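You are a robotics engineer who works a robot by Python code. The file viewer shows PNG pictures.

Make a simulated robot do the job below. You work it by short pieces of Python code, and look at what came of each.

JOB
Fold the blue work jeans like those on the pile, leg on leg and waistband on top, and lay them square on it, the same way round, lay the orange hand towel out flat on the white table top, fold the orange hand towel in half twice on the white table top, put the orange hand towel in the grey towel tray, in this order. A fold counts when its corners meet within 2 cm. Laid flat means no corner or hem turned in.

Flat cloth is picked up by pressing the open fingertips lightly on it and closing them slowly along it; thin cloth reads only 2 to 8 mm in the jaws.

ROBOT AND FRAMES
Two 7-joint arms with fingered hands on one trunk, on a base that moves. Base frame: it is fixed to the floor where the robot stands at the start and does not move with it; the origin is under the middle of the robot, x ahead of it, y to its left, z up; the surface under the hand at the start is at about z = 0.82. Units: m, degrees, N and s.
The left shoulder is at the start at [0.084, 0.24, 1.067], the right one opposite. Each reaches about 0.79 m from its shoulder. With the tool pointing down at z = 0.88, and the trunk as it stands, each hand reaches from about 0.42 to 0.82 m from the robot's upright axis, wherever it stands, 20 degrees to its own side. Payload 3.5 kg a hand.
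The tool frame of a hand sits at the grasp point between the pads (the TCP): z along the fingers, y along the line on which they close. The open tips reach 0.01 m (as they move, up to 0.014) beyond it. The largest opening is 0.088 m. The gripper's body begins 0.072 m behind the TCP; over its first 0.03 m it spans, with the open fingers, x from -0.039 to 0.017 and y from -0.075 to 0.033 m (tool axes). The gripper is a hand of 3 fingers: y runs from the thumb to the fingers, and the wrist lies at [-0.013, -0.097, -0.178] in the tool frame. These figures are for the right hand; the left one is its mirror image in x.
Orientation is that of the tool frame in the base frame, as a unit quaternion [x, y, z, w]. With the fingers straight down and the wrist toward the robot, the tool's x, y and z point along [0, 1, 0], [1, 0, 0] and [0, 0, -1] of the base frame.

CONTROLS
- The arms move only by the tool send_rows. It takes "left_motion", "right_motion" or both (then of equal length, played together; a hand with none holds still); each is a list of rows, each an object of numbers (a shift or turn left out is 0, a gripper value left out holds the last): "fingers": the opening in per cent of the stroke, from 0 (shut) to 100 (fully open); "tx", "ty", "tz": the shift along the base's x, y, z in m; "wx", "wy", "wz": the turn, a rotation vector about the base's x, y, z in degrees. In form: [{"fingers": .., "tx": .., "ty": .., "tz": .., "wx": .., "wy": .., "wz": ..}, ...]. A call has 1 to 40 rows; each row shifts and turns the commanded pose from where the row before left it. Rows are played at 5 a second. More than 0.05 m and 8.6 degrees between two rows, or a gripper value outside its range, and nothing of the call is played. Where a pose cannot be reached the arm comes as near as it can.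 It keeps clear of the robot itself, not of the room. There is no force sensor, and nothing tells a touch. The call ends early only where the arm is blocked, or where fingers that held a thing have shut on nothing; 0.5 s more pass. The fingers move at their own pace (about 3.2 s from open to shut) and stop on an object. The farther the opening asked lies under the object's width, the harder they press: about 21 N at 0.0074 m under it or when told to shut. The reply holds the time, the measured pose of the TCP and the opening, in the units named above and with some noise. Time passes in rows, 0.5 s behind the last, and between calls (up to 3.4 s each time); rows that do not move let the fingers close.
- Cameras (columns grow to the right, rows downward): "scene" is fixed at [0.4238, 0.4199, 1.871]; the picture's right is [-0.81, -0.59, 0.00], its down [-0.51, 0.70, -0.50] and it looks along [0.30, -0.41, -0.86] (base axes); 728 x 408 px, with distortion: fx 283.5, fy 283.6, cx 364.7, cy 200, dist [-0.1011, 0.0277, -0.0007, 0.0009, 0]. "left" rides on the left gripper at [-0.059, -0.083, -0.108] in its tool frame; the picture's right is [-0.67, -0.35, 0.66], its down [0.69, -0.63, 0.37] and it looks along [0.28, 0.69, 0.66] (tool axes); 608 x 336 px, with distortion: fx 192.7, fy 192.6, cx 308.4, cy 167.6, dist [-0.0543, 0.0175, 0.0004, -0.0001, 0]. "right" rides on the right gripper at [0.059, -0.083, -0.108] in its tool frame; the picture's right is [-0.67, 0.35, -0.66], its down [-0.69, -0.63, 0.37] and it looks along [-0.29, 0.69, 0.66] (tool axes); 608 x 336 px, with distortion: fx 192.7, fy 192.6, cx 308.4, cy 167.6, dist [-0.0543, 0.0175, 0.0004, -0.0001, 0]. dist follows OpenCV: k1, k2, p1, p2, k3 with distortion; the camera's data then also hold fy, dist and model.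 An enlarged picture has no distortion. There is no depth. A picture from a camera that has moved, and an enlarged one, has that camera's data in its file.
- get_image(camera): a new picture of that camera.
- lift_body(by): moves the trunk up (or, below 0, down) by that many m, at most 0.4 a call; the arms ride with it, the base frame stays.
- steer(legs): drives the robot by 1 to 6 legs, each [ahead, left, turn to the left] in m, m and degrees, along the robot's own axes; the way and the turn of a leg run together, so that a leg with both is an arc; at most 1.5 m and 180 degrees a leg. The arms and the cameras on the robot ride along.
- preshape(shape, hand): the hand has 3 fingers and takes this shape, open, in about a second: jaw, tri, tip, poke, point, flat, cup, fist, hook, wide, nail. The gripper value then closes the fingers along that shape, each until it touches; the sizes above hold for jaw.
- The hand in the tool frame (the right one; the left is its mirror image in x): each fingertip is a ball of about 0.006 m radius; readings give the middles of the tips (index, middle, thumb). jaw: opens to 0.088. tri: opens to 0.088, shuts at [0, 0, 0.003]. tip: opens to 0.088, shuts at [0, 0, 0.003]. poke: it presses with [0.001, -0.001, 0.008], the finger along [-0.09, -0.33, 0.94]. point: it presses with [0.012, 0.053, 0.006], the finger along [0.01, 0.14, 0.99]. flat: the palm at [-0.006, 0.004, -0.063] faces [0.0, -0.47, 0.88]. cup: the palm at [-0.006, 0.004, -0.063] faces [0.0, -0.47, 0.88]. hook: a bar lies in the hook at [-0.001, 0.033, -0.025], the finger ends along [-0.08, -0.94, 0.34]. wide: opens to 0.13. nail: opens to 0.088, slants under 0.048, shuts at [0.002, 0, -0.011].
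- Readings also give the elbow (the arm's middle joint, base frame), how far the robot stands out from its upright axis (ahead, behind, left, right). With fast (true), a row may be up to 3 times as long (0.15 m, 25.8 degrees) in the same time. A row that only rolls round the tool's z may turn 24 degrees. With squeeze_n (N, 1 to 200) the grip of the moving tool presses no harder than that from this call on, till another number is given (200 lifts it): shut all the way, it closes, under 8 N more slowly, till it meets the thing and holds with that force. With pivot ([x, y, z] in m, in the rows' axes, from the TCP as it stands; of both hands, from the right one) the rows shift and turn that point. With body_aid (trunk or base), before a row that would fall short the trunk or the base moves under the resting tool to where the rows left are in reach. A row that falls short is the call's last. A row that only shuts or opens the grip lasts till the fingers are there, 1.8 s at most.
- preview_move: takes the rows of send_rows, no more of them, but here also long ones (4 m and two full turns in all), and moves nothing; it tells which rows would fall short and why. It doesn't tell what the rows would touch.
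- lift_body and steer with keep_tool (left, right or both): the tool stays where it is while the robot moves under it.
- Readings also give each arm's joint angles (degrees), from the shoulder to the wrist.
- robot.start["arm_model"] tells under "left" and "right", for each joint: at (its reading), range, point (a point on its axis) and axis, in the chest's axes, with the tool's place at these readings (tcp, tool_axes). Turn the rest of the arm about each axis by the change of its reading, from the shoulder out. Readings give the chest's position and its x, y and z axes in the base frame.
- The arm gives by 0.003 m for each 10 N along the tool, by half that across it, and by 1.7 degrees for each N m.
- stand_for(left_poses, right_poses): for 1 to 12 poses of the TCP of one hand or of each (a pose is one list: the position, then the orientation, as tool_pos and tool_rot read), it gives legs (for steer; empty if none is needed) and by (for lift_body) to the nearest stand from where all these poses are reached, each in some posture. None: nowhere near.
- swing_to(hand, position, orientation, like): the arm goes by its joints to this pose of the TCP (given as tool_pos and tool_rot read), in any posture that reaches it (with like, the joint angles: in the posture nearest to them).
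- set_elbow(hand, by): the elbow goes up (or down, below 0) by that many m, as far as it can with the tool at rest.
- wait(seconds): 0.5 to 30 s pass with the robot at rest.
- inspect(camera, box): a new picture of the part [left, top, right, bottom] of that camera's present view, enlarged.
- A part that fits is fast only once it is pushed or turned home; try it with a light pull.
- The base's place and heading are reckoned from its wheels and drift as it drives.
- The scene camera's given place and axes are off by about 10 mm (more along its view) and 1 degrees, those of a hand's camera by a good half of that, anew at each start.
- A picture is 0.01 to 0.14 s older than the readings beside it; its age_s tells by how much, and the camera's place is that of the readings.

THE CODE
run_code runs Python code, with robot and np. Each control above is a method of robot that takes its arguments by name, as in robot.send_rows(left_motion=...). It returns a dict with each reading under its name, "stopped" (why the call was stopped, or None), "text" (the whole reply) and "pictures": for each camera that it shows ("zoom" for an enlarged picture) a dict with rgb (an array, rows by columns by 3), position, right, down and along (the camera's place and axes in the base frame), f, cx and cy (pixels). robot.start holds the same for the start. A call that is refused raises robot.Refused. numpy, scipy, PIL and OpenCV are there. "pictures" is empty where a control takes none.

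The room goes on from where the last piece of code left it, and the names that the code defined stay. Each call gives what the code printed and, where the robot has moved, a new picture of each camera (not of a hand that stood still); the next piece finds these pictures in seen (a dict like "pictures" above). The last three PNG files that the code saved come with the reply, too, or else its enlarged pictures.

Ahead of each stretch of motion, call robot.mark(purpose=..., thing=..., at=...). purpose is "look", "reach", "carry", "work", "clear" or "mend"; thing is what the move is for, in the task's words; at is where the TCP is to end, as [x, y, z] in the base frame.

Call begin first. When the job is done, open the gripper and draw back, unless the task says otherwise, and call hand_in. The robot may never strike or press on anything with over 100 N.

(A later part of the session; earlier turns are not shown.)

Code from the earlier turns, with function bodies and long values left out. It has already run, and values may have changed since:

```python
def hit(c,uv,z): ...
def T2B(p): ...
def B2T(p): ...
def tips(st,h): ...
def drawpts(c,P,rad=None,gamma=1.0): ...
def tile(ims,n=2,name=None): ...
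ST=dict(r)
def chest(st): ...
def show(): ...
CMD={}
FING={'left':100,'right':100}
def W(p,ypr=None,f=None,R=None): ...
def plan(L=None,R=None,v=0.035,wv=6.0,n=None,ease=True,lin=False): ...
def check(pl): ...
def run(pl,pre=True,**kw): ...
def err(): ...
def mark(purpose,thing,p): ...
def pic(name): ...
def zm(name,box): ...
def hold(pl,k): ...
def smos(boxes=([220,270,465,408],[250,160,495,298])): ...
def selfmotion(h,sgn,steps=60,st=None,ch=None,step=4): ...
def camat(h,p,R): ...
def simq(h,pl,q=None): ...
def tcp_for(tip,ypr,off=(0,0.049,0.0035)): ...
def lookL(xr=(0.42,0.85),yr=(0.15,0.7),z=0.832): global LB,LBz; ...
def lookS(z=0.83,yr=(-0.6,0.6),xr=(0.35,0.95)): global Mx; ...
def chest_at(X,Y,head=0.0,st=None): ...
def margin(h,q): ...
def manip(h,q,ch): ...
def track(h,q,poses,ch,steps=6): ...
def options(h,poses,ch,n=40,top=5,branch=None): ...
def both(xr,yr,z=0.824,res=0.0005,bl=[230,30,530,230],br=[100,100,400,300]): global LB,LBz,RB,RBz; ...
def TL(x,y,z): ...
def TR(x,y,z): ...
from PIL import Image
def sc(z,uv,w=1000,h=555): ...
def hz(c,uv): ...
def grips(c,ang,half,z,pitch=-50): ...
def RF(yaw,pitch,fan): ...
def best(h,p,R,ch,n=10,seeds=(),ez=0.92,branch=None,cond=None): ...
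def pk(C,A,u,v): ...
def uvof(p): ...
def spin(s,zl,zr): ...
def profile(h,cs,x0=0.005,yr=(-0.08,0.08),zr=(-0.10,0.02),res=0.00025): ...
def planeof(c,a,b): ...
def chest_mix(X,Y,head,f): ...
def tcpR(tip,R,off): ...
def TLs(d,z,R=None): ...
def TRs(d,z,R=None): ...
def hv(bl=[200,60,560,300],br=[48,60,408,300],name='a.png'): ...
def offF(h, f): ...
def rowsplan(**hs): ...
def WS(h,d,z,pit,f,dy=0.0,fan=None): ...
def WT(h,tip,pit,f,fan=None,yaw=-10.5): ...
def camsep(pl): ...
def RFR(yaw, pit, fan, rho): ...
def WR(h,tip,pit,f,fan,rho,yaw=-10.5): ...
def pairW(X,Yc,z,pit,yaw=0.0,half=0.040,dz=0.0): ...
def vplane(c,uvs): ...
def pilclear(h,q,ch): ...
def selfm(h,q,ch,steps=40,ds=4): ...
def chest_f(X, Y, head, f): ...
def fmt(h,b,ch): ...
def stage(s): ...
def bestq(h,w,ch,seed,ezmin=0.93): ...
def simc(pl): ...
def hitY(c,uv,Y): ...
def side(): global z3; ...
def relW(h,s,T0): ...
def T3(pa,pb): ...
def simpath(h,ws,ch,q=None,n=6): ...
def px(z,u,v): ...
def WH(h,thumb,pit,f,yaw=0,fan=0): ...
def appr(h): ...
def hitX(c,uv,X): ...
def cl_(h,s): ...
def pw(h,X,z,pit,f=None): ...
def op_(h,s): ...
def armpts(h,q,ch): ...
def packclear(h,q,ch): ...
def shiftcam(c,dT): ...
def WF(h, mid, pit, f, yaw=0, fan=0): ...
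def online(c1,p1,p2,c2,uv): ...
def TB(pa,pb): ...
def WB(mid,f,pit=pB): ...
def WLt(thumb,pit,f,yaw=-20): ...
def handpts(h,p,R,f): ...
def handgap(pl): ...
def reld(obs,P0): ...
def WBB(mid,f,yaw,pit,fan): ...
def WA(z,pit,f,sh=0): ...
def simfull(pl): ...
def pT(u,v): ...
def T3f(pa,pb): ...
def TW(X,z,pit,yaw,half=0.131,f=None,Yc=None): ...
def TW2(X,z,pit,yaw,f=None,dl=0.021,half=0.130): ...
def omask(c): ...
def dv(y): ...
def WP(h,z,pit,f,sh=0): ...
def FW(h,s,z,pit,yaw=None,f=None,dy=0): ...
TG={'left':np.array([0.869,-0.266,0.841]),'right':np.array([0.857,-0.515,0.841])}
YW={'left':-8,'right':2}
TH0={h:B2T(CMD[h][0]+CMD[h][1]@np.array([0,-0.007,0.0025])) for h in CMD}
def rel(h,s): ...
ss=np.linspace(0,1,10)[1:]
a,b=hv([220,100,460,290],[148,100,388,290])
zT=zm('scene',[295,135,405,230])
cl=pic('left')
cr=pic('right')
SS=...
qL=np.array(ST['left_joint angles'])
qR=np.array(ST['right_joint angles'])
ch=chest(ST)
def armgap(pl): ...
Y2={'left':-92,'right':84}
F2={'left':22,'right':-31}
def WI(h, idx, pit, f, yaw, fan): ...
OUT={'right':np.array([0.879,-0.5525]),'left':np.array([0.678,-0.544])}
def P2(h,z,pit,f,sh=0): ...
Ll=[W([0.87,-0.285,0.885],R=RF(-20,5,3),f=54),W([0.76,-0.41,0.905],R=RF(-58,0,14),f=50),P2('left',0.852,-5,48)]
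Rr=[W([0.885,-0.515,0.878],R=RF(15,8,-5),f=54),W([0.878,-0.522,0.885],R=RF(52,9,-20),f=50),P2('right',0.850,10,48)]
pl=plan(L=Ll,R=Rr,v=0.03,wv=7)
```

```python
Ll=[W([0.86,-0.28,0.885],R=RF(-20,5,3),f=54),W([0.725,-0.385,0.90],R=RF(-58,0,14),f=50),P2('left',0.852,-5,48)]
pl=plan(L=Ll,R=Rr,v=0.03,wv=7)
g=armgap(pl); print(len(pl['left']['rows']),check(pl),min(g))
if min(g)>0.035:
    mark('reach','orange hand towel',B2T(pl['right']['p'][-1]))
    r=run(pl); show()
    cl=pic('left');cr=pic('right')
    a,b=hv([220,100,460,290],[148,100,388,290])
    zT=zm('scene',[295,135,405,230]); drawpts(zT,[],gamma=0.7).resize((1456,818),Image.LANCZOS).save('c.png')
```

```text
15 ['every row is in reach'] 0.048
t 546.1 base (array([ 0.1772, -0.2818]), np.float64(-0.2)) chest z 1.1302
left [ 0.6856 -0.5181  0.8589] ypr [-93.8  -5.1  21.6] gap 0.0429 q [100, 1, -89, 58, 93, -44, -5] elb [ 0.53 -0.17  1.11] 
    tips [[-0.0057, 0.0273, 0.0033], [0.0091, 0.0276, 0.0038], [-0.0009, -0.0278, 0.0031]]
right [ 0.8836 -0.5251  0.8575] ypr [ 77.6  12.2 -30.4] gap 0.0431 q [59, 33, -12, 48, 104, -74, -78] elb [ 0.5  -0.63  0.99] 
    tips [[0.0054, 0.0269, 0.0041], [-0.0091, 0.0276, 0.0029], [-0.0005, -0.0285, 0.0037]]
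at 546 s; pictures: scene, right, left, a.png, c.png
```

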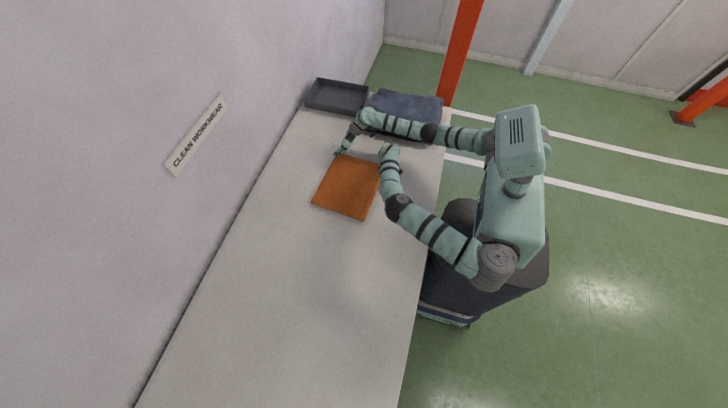

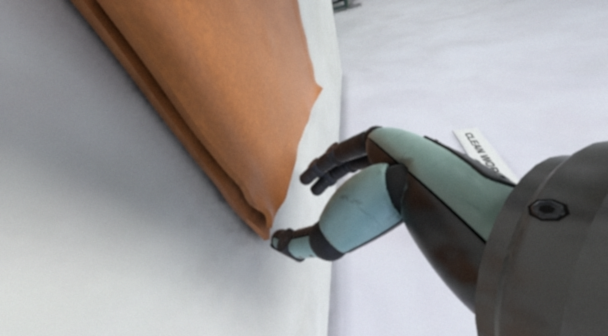

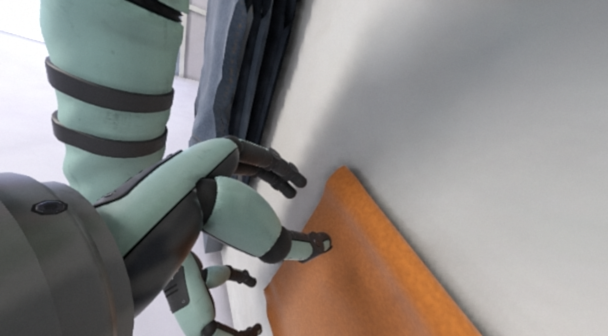

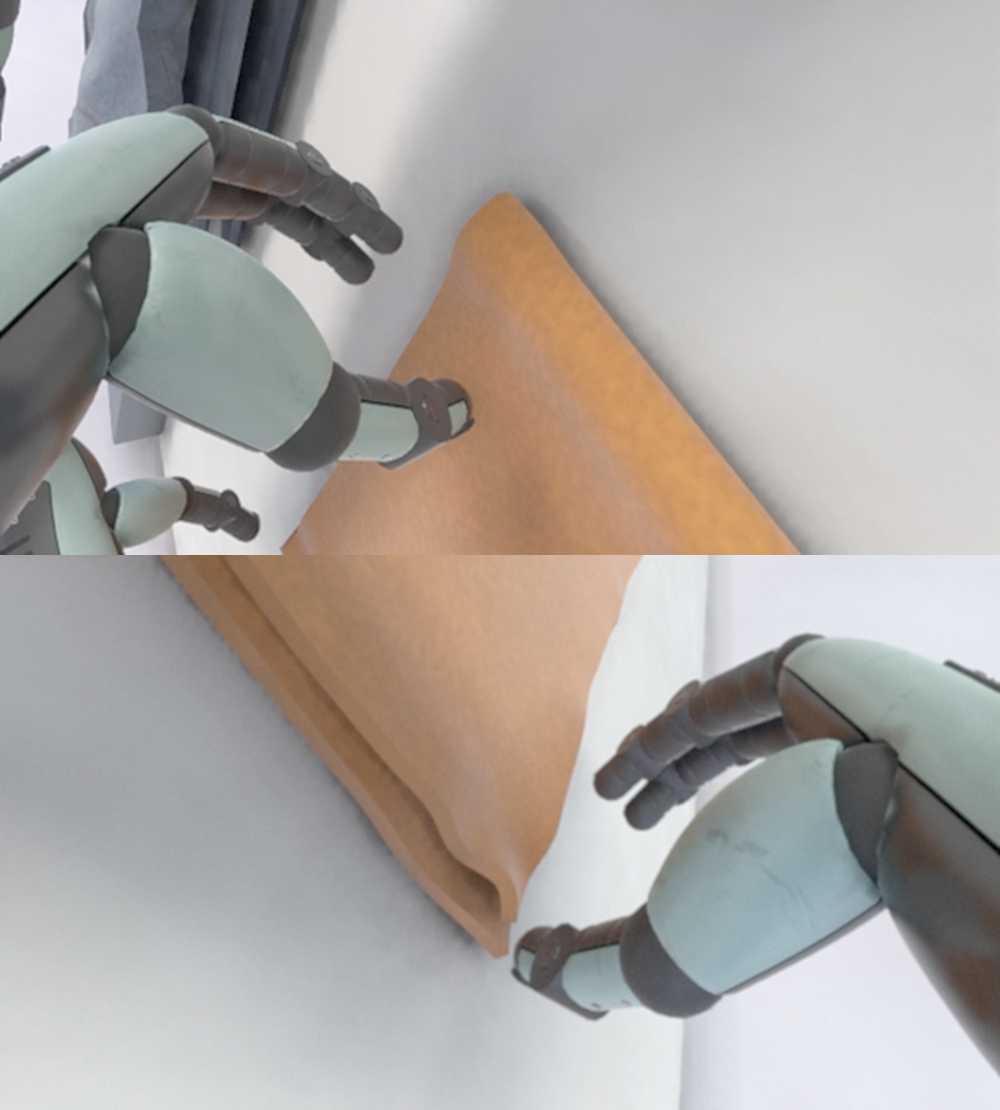

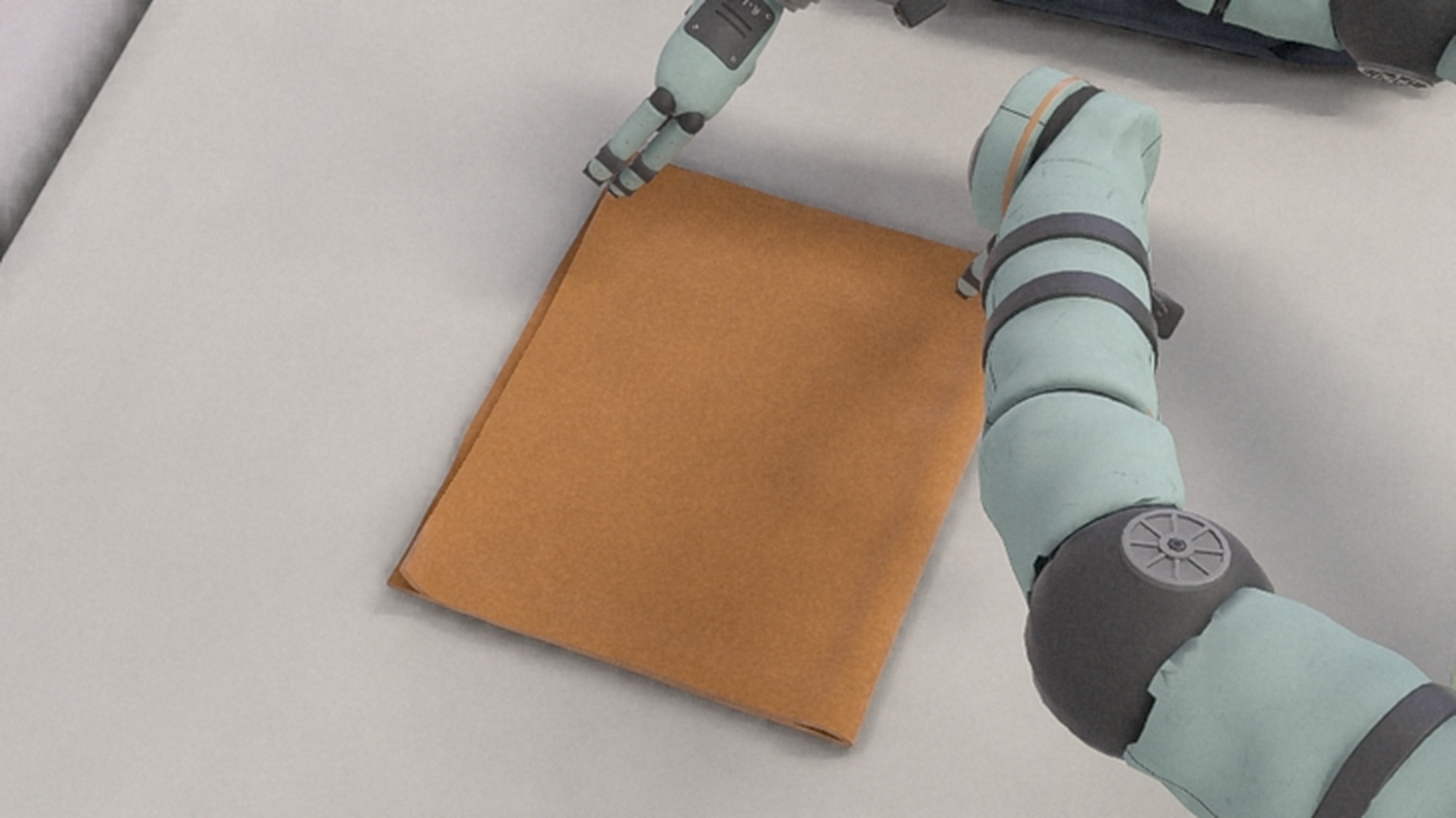

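```python
hb=lambda uv,z: B2T(hit(b,sc(b,(uv[0],uv[1]-555)),z)).round(4).tolist(); ha=lambda uv,z: B2T(hit(a,sc(a,uv),z)).round(4).tolist()
print('bottom corner',hb((497,957),0.8185),'edge',hb((425,890),0.8185),hb((162,558),0.8185))
print('top edge',hb((222,557),0.825),hb((370,755),0.825),'top corner',hb((508,922),0.825))
print('far hem',hb((585,720),0.828),hb((640,560),0.828))
print('nose',ha((505,193),0.828),ha((795,548),0.828),'right edge',ha((445,282),0.829),ha((395,370),0.828),ha((300,525),0.828))
print({h:B2T(tips(ST,h)).round(4).tolist() for h in CMD})
```

```text
bottom corner [0.9116, -0.539, 0.8185] edge [0.8696, -0.5422, 0.8185] [0.785, -0.5382, 0.8185]
top edge [0.7877, -0.5348, 0.825] [0.8299, -0.5357, 0.825] top corner [0.901, -0.5333, 0.825]
far hem [0.9056, -0.4382, 0.828] [0.9153, -0.2672, 0.828]
nose [0.6545, -0.5331, 0.828] [0.6594, -0.4357, 0.828] right edge [0.6935, -0.5359, 0.829] [0.7413, -0.5374, 0.828] [0.8708, -0.5431, 0.828]
{'left': [[0.6806, -0.5447, 0.8515], [0.6945, -0.5459, 0.8564], [0.6868, -0.4901, 0.858]], 'right': [[0.8841, -0.4974, 0.8562], [0.8957, -0.4995, 0.8647], [0.883, -0.5527, 0.8494]]}
at 546 s; pictures: none, as the robot has not moved
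```

```python
OUT={'right':np.array([0.874,-0.5525]),'left':np.array([0.677,-0.5455])}
pl=plan(L=[P2('left',0.8250,-5,48)],R=[P2('right',0.8250,10,48)],n=4)
r=run(pl); show(); err()
print({h:B2T(tips(ST,h)).round(4).tolist() for h in CMD})
a,b=hv([240,130,400,270],[208,130,368,270])
```

```text
t 547.3 base (array([ 0.1772, -0.2818]), np.float64(-0.2)) chest z 1.1305
left [ 0.684  -0.5198  0.834 ] ypr [-93.8  -4.7  21.8] gap 0.0429 q [97, -1, -90, 54, 91, -42, -8] elb [ 0.53 -0.18  1.09] 
    tips [[-0.0057, 0.0273, 0.0033], [0.0091, 0.0276, 0.0038], [-0.0009, -0.0278, 0.0031]]
right [ 0.8777 -0.5253  0.8344] ypr [ 77.6  12.1 -30.5] gap 0.0429 q [57, 32, -12, 46, 103, -73, -82] elb [ 0.49 -0.63  0.98] 
    tips [[0.0055, 0.027, 0.0028], [-0.0091, 0.0276, 0.0029], [-0.0026, -0.0283, 0.0023]]
left meas-cmd mm [ 2.5 -0.7  2.2]
right meas-cmd mm [2.2 0.4 2.5]
{'left': [[0.679, -0.5465, 0.8267], [0.6929, -0.5477, 0.8318], [0.6853, -0.4919, 0.8329]], 'right': [[0.8774, -0.4976, 0.8341], [0.8898, -0.4997, 0.8415], [0.8781, -0.5532, 0.8287]]}
at 547 s; pictures: scene, right, left, a.png
```

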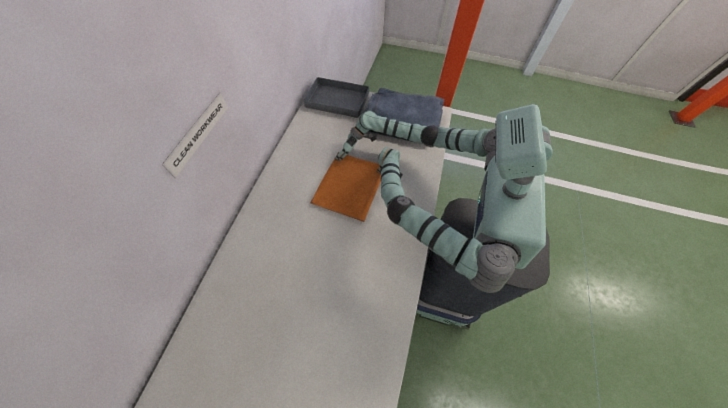

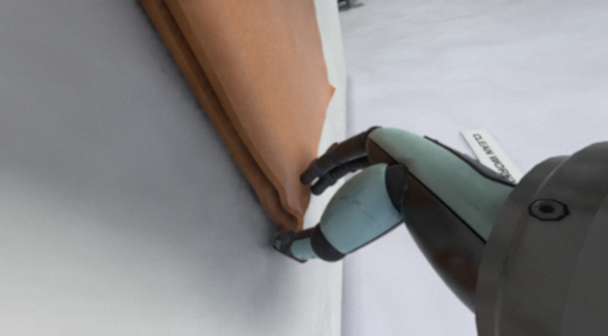

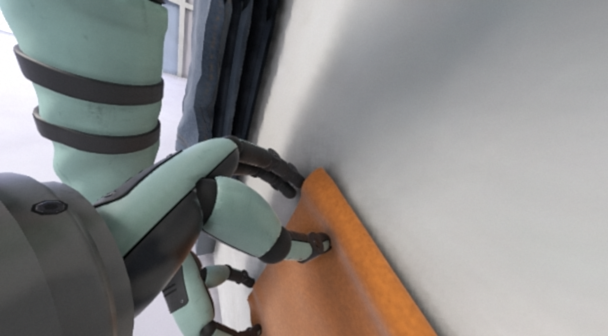

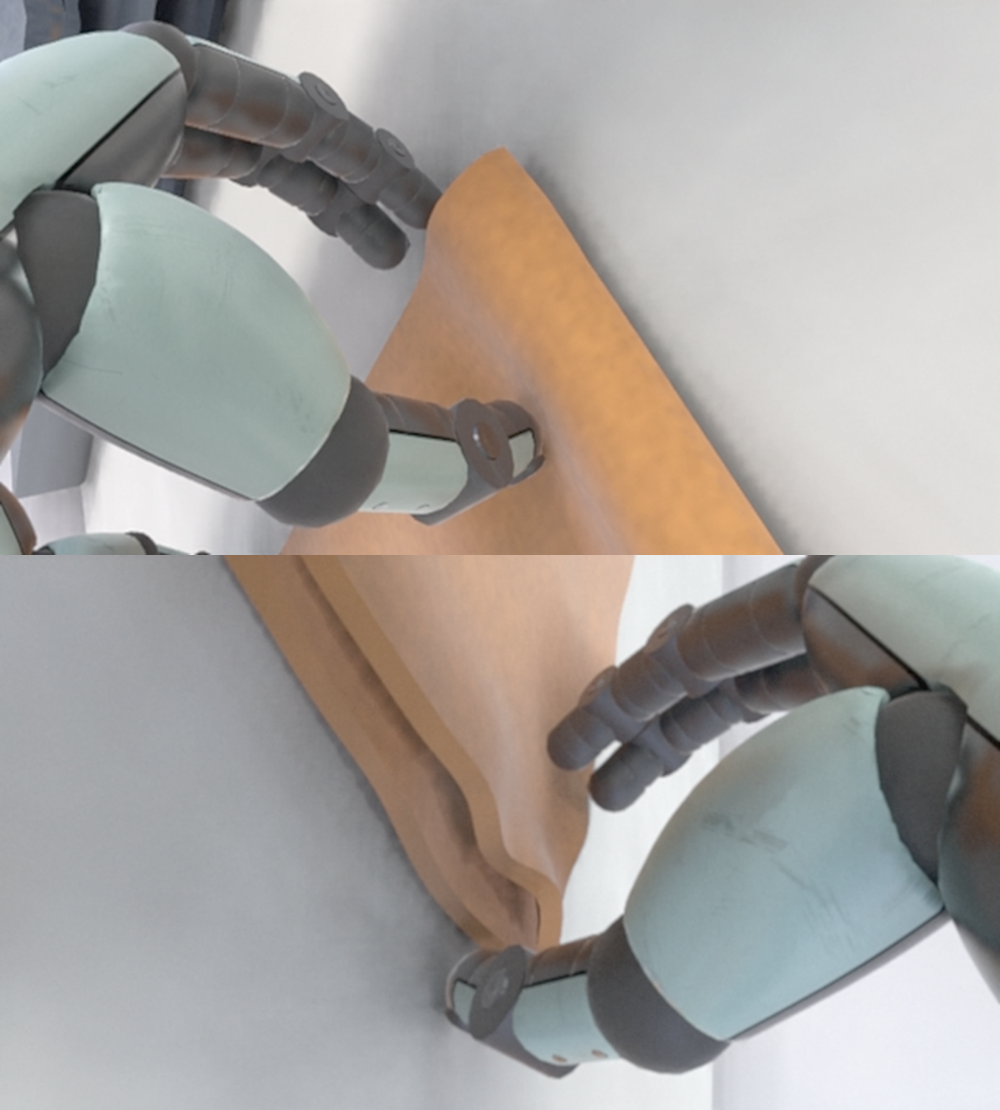

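```python
TIPS0={h:B2T(tips(ST,h)) for h in ('left','right')}
ss=np.linspace(0,1,13)[1:]
pl=hold(rowsplan(left=[P2('left',0.8245,-4.5-7*s**1.5,48*(1-s),0.002*s) for s in ss],right=[P2('right',0.8245,8.5+5*s**1.5,48*(1-s),0.002*s) for s in ss]),3)
print(check(pl),min(armgap(pl)))
r=run(pl,squeeze_n=14); show(); err()
print({h:B2T(tips(ST,h)).round(4).tolist() for h in CMD})
a,b=hv([240,130,400,270],[208,130,368,270])
zT=zm('scene',[295,135,405,230]); drawpts(zT,[],gamma=0.7).resize((1456,818),Image.LANCZOS).save('c.png')
```

```text
['every row is in reach'] 0.032
t 551.0 base (array([ 0.1772, -0.2818]), np.float64(-0.2)) chest z 1.1302
left [ 0.6834 -0.5375  0.8324] ypr [-96.2 -11.5  21.8] gap 0.0084 q [96, -12, -82, 38, 93, -53, -14] elb [ 0.5  -0.22  1.08] 
    tips [[-0.0046, 0.0072, 0.0023], [0.0087, 0.0076, 0.0022], [-0.0001, -0.0082, 0.0013]]
right [ 0.8764 -0.5423  0.8329] ypr [ 75.6  16.4 -30.4] gap 0.0097 q [58, 32, -8, 41, 108, -75, -87] elb [ 0.49 -0.63  0.99] 
    tips [[0.0047, 0.0136, 0.0032], [-0.0086, 0.009, 0.0035], [0.0018, -0.0045, 0.0013]]
left meas-cmd mm [2.7 0.9 2.3]
right meas-cmd mm [3.  1.8 4.7]
{'left': [[0.6798, -0.5438, 0.8273], [0.6921, -0.5455, 0.8322], [0.6841, -0.5293, 0.8327]], 'right': [[0.8755, -0.5276, 0.8312], [0.8863, -0.5349, 0.8366], [0.8751, -0.546, 0.8298]]}
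at 551 s; pictures: scene, right, left, a.png, c.png
```

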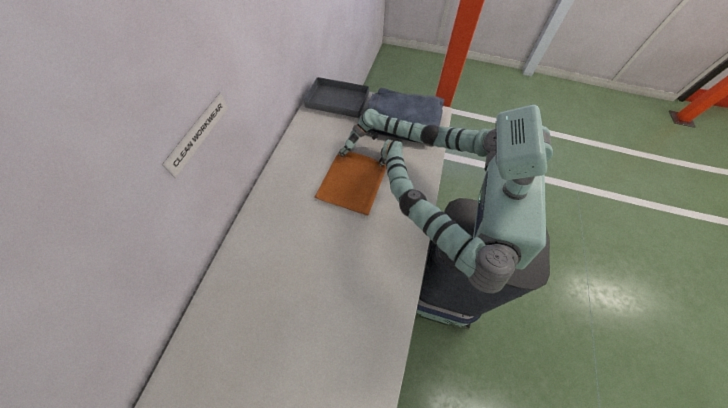

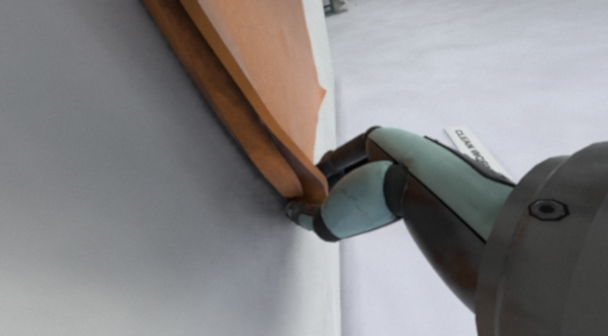

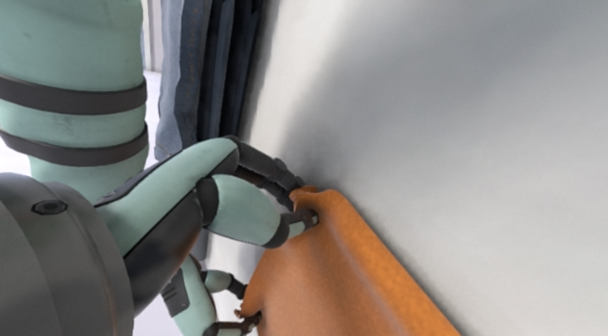

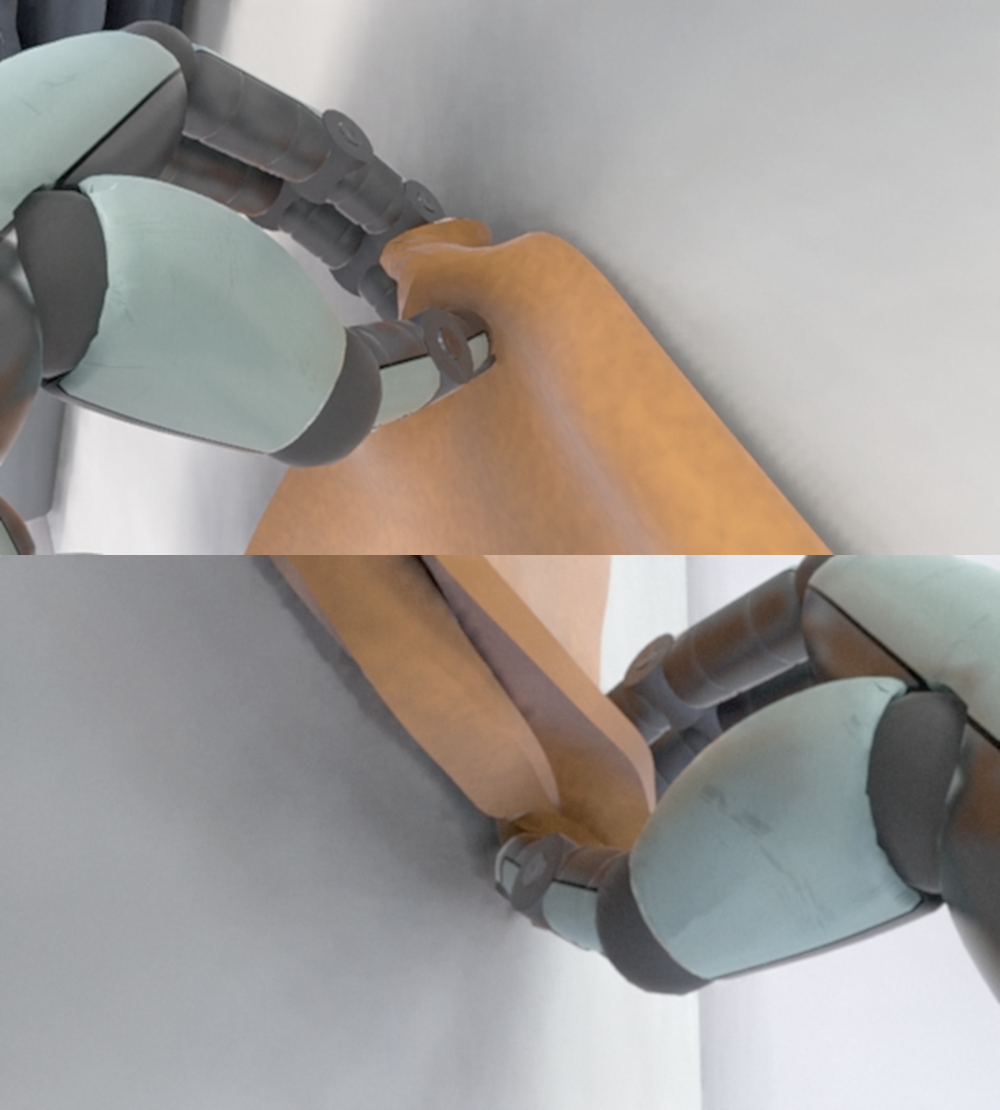

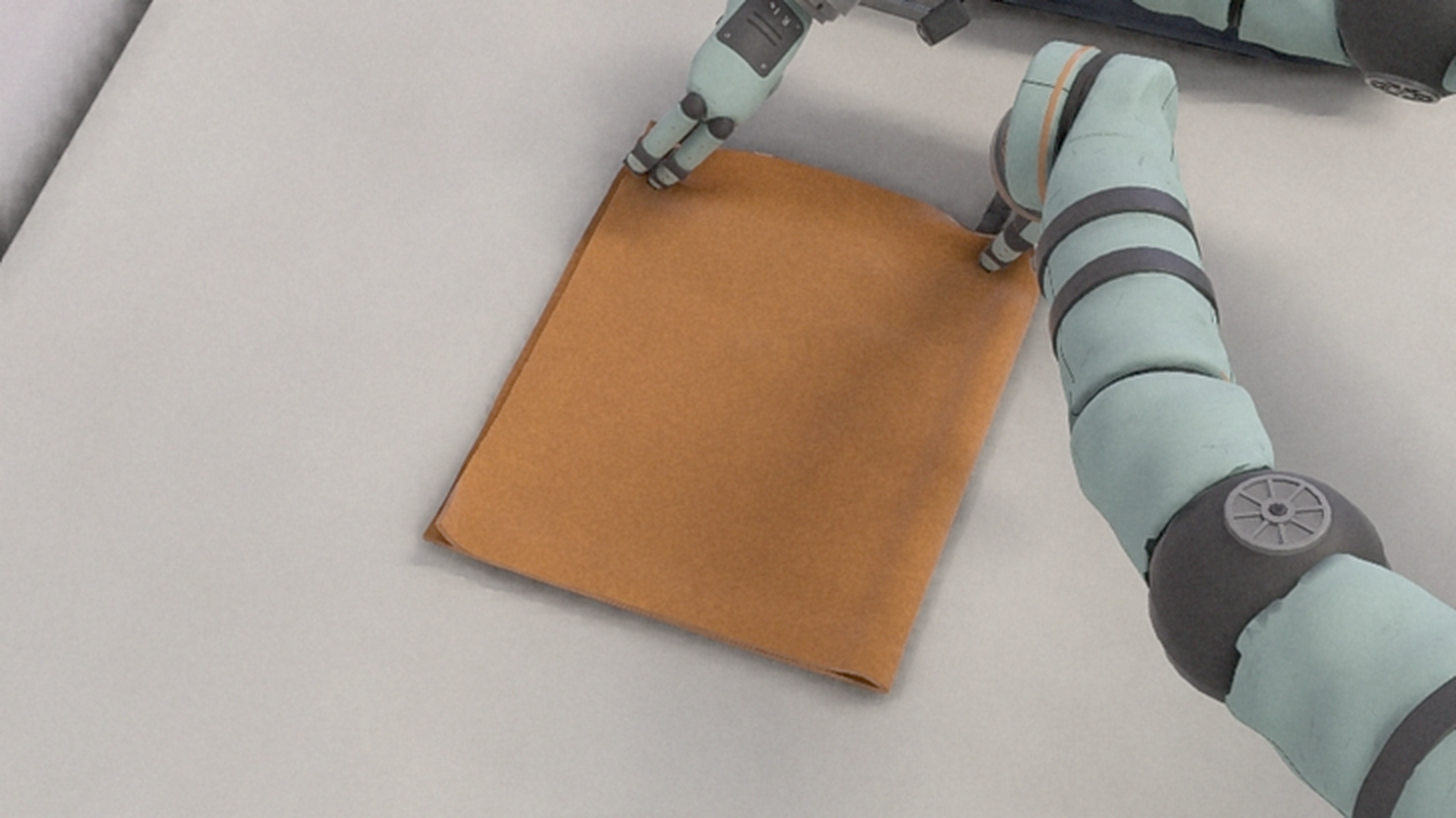

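```python
dFL=B2T(hit(zT,pT(423,538),0.821))-SS['FLb']; print('shift FL',dFL.round(4))
P0={h:B2T(CMD[h][0]) for h in CMD}; ay=dv(90-2.3)
def F2W(h,s,z,pit,fan=None,f=None,dx=0):
    p=P0[h]+s*ay; return W([p[0]+dx,p[1],z],R=RF(Y2[h],pit,F2[h] if fan is None else fan),f=f)
pathL=[(0.006,0.858,-12),(0.045,0.898,-10),(0.11,0.918,-4),(0.165,0.902,2),(0.200,0.872,5)]
pathR=[(0.006,0.858,13),(0.045,0.898,11),(0.11,0.918,6),(0.165,0.902,2),(0.200,0.872,-1)]
pl=plan(L=[F2W('left',*p) for p in pathL],R=[F2W('right',*p) for p in pathR],v=0.018,wv=5)
print(len(pl['left']['rows']),check(pl),min(armgap(pl))); simfull(pl)
mark('work','orange hand towel',P0['right']+0.228*ay+[0,0,0.02])
r=run(pl); show(); err()
cl=pic('left');cr=pic('right')
tile([drawpts(z,[],gamma=0.7).resize((1000,555),Image.LANCZOS) for z in (cl,cr)],1,'a.png')
zT=zm('scene',[295,135,405,230]); drawpts(zT,[],gamma=0.7).resize((1456,818),Image.LANCZOS).save('c.png')
```

```text
shift FL [-0.0083 -0.0294  0.    ]
17 ['every row is in reach'] 0.029
left maxerr 0.0002 minmargin 11 maxdq 7 tabl 0.158 pack 0.248
     [96, -12, -82, 37, 94, -54, -15] [0.5, -0.23, 1.08]
     [99, -3, -81, 51, 94, -58, -7] [0.52, -0.19, 1.11]
     [100, 10, -81, 69, 92, -57, -1] [0.55, -0.13, 1.13]
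     [97, 22, -80, 83, 89, -54, 2] [0.56, -0.07, 1.13]
     [90, 32, -79, 93, 84, -47, -1] [0.55, -0.0, 1.11]
     [83, 38, -79, 97, 80, -41, -6] [0.54, 0.04, 1.09]
     [82, 39, -79, 97, 80, -40, -7] [0.54, 0.04, 1.09]
right maxerr 0.0001 minmargin 39 maxdq 4 tabl 0.121 pack 0.098
     [58, 32, -8, 41, 108, -75, -86] [0.49, -0.63, 0.99]
     [58, 34, -11, 51, 106, -76, -75] [0.49, -0.64, 0.99]
     [60, 34, -16, 58, 100, -75, -65] [0.5, -0.63, 1.0]
     [64, 31, -21, 60, 93, -73, -56] [0.51, -0.61, 1.01]
     [67, 26, -26, 58, 86, -71, -53] [0.52, -0.58, 1.01]
     [69, 20, -29, 52, 80, -67, -53] [0.53, -0.55, 1.01]
     [70, 20, -30, 51, 79, -66, -53] [0.53, -0.55, 1.01]
t 555.4 base (array([ 0.1772, -0.2818]), np.float64(-0.2)) chest z 1.1305
left [ 0.6922 -0.3367  0.8719] ypr [-89.7   5.9  21.8] gap 0.0082 q [84, 40, -81, 98, 79, -37, -5] elb [0.54 0.04 1.1 ] 
    tips [[-0.0044, 0.0085, 0.0028], [0.0094, 0.0075, 0.0031], [0.0002, -0.007, 0.0006]]
right [ 0.8847 -0.3433  0.8719] ypr [ 84.4  -0.6 -31.3] gap 0.0097 q [69, 20, -29, 53, 79, -66, -53] elb [ 0.53 -0.55  1.01] 
    tips [[0.006, 0.011, 0.0029], [-0.0086, 0.009, 0.0035], [0.0017, -0.0069, 0.0012]]
left meas-cmd mm [ 3.4  1.9 -0.1]
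right meas-cmd mm [ 3.3  1.  -0.1]
at 555 s; pictures: scene, right, left, a.png, c.png
```

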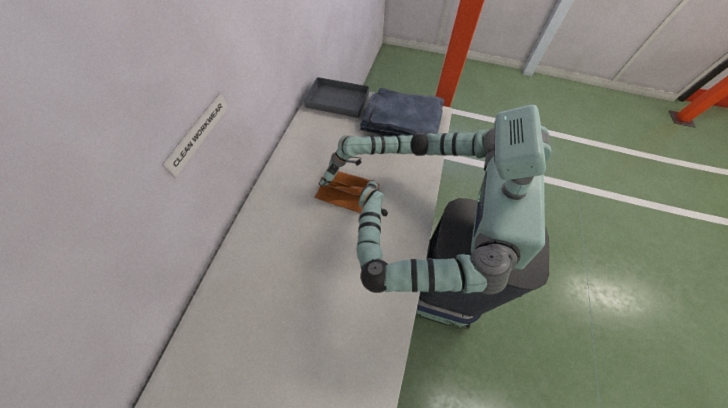

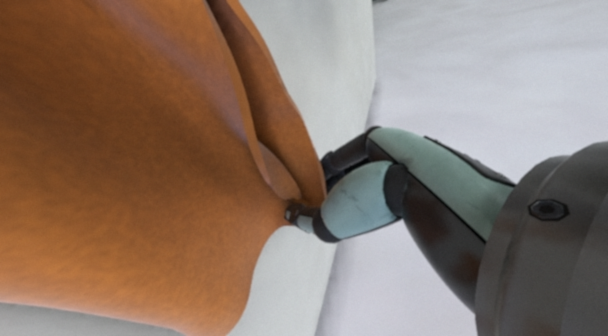

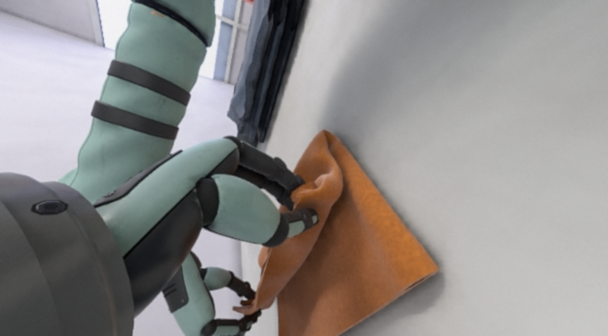

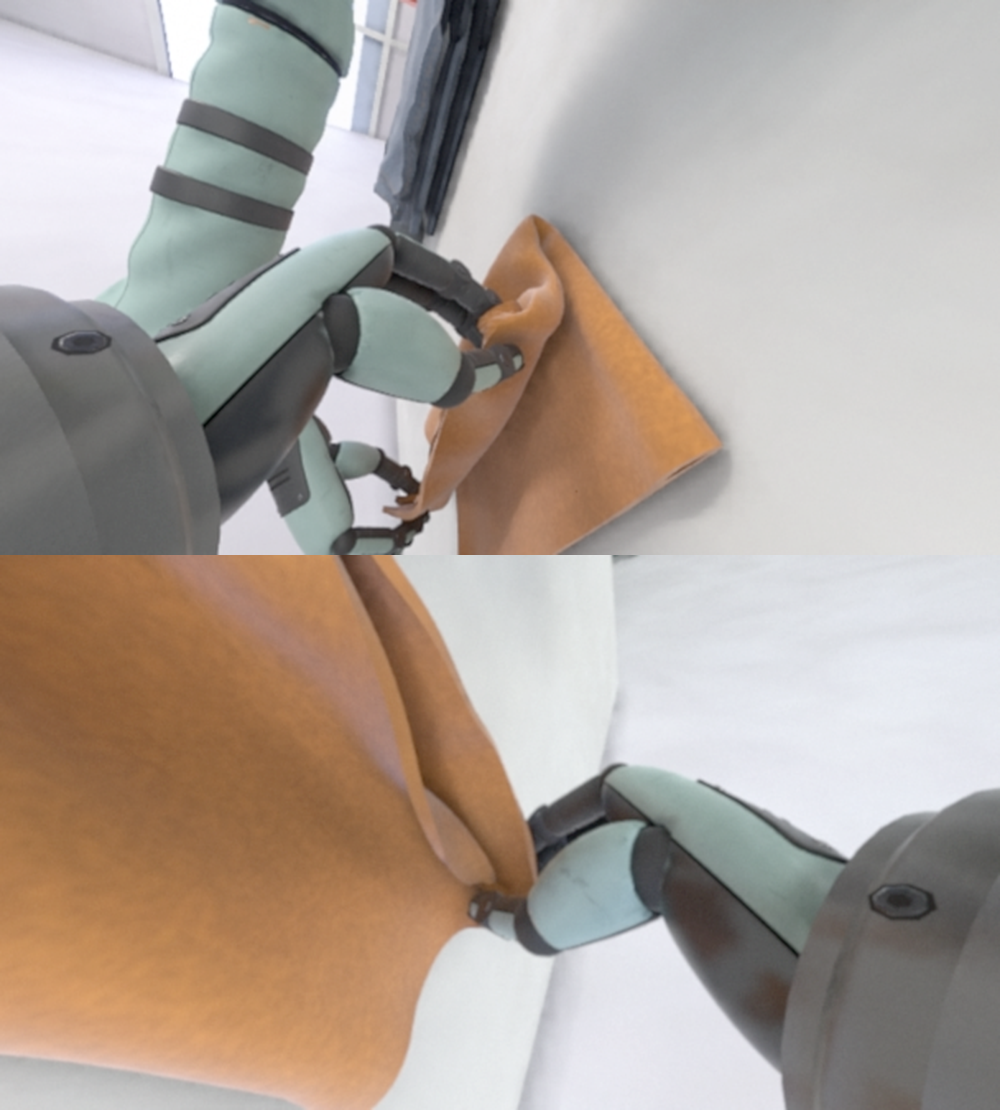

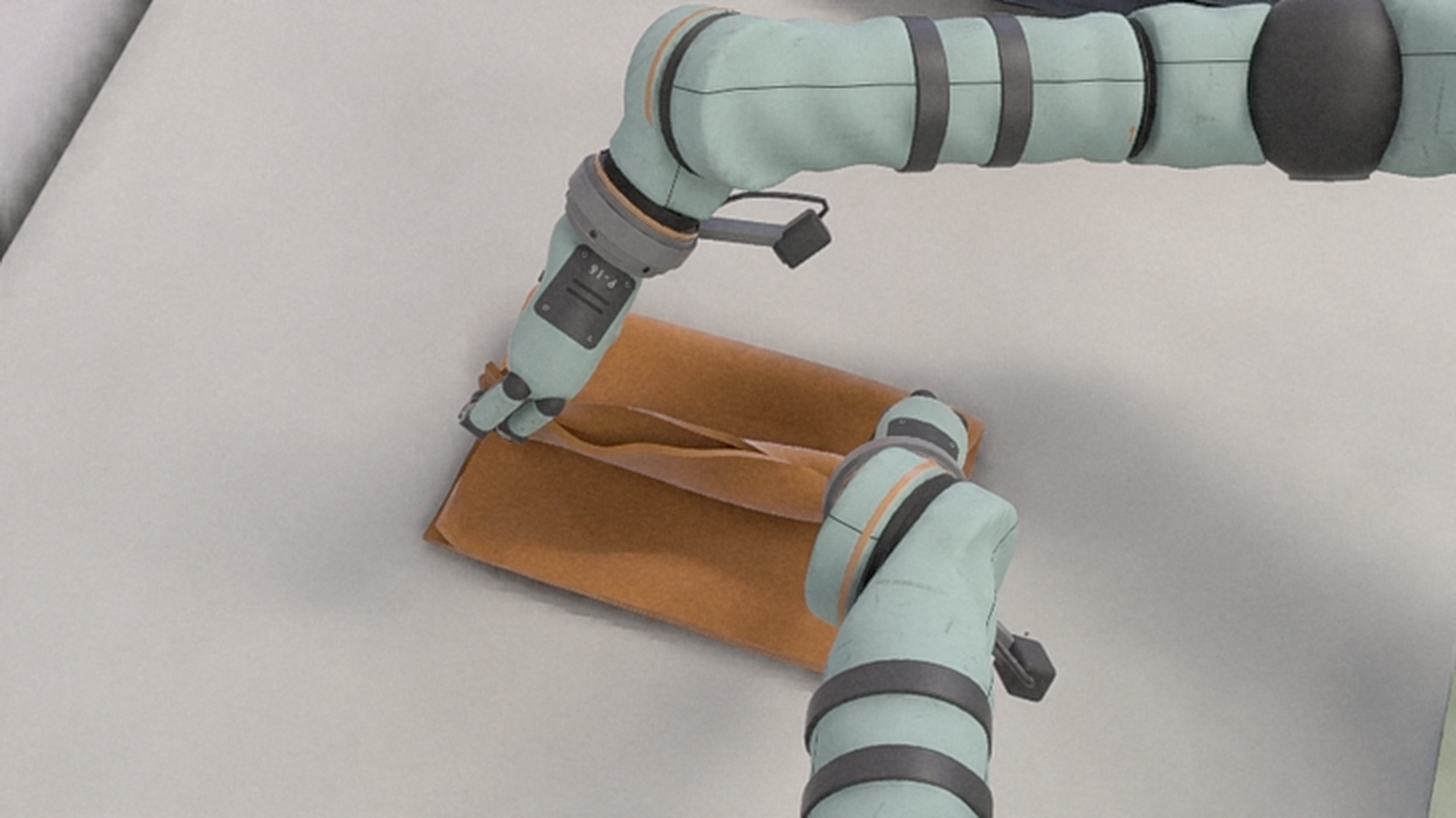

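```python
show()
hl=lambda uv,z: B2T(hit(cl,sc(cl,uv),z)).round(4).tolist()
print('NL nose',hl((722,445),0.826),'left edge',hl((665,484),0.827),hl((560,551),0.827),'nose line',hl((650,352),0.828),hl((570,252),0.828),'fold end',hl((535,215),0.835))
print('far hem',hl((459,545),0.828))
print('FLb scene now',B2T(hit(zT,pT(423,538),0.821)).round(4),'FL top',B2T(hit(zT,pT(436,521),0.834)).round(4),'earlier',SS['FLb'].round(4))
print({h:B2T(tips(ST,h)).round(4).tolist() for h in CMD}); print({h:B2T(CMD[h][0]).round(4).tolist() for h in CMD})
print({h:TIPS0[h].round(4).tolist() for h in TIPS0})
aa=zm('left',[230,270,350,336]); bb=zm('left',[280,110,460,300])
tile([drawpts(z,[],gamma=0.7).resize((1000,555),Image.LANCZOS) for z in (aa,bb)],1,'a.png')
```

```text
t 555.4 base (array([ 0.1772, -0.2818]), np.float64(-0.2)) chest z 1.1305
left [ 0.6922 -0.3367  0.8719] ypr [-89.7   5.9  21.8] gap 0.0082 q [84, 40, -81, 98, 79, -37, -5] elb [0.54 0.04 1.1 ] 
    tips [[-0.0044, 0.0085, 0.0028], [0.0094, 0.0075, 0.0031], [0.0002, -0.007, 0.0006]]
right [ 0.8847 -0.3433  0.8719] ypr [ 84.4  -0.6 -31.3] gap 0.0097 q [69, 20, -29, 53, 79, -66, -53] elb [ 0.53 -0.55  1.01] 
    tips [[0.006, 0.011, 0.0029], [-0.0086, 0.009, 0.0035], [0.0017, -0.0069, 0.0012]]
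NL nose [0.6616, -0.2686, 0.826] left edge [0.69, -0.2692, 0.827] [0.773, -0.2726, 0.827] nose line [0.6601, -0.3066, 0.828] [0.6604, -0.3819, 0.828] fold end [0.6595, -0.424, 0.835]
far hem [0.9216, -0.3186, 0.828]
FLb scene now [ 0.913  -0.3044  0.821 ] FL top [ 0.9057 -0.3087  0.834 ] earlier [ 0.9213 -0.275   0.821 ]
{'left': [[0.6889, -0.3455, 0.8685], [0.7018, -0.3445, 0.8732], [0.6928, -0.3298, 0.8708]], 'right': [[0.8822, -0.332, 0.8662], [0.8947, -0.3353, 0.8733], [0.8831, -0.3501, 0.8701]]}
{'left': [0.6888, -0.3386, 0.872], 'right': [0.8814, -0.3443, 0.872]}
{'left': [[0.679, -0.5465, 0.8267], [0.6929, -0.5477, 0.8318], [0.6853, -0.4919, 0.8329]], 'right': [[0.8774, -0.4976, 0.8341], [0.8898, -0.4997, 0.8415], [0.8781, -0.5532, 0.8287]]}
at 555 s; pictures: a.png
```

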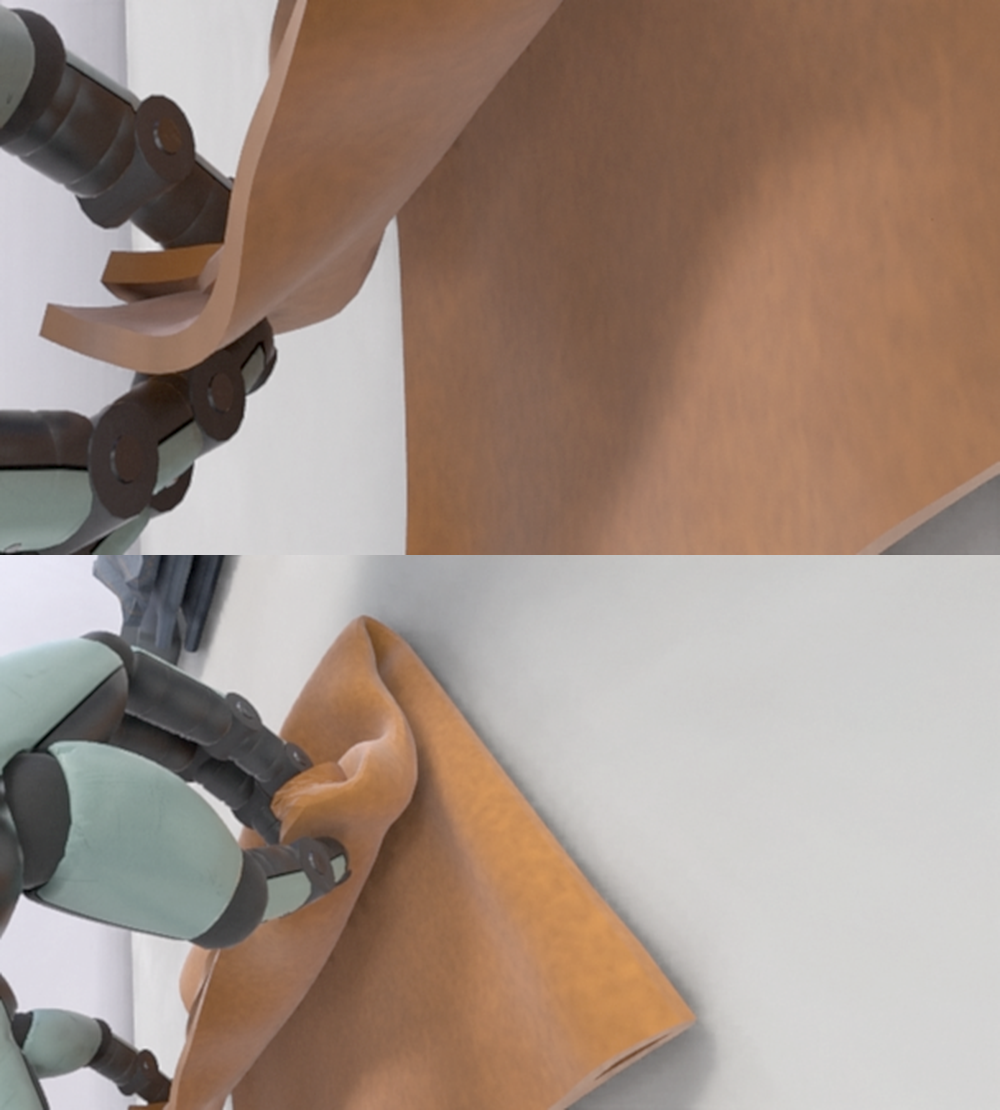

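```python
TG={'left':np.array([0.688,-0.316,0.852]),'right':np.array([0.8805,-0.3155,0.849])}; PE={'left':6,'right':-2}
def E2(h,d,pit): return W(TG[h]+d,R=RF(Y2[h],pit,F2[h]))
pl=plan(L=[E2('left',[0,-0.008,0.010],6),E2('left',[0,0,0],6)],R=[E2('right',[0,-0.009,0.011],-2),E2('right',[0,0,0],-2)],n=6)
mark('work','orange hand towel',TG['right'])
r=run(pl); err()
zT0=zm('scene',[295,135,405,230])
Rth=B2T(CMD['right'][0]+CMD['right'][1]@np.array([0,-0.007,0.0025])); Lid=B2T(CMD['left'][0]+CMD['left'][1]@np.array([-0.005,0.0062,0.0028]))
ss=np.linspace(0,1,11)[1:]
pl=rowsplan(right=[WH('right',Rth+[0,0.002*s,0.004*s],-2+9*s,60*s,Y2['right'],F2['right']) for s in ss],
            left=[WI('left',Lid+[0,0.002*s,0.004*s],6-13*s,60*s,Y2['left'],F2['left']) for s in ss])
print(check(pl),min(armgap(pl)))
mark('clear','orange hand towel',B2T(pl['right']['p'][-1])+[0,0,0.04])
r=run(pl); show()
a,b=hv([220,100,500,336],[148,100,388,290])
zT=zm('scene',[295,135,405,230]); tile([drawpts(z,[],gamma=0.7).resize((1000,562),Image.LANCZOS) for z in (zT0,zT)],1,'c.png')
```

```text
left meas-cmd mm [ 3.6  0.7 -0.3]
right meas-cmd mm [3.3 0.9 0.2]
['every row is in reach'] 0.059
t 560.0 base (array([ 0.1772, -0.2818]), np.float64(-0.2)) chest z 1.1304
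left [ 0.6921 -0.2886  0.8598] ypr [-94.4  -6.5  21.7] gap 0.0496 q [88, 43, -86, 100, 83, -46, -5] elb [0.54 0.05 1.12] 
    tips [[-0.005, 0.0319, 0.002], [0.0097, 0.0316, 0.003], [0.0001, -0.0316, 0.0017]]
right [ 0.8863 -0.2875  0.8572] ypr [ 79.5   8.8 -31. ] gap 0.0509 q [69, 13, -27, 46, 79, -56, -60] elb [ 0.53 -0.51  1.  ] 
    tips [[0.0053, 0.0319, 0.0035], [-0.0101, 0.0318, 0.003], [-0.0002, -0.0335, 0.0018]]
at 560 s; pictures: scene, right, left, a.png, c.png
```

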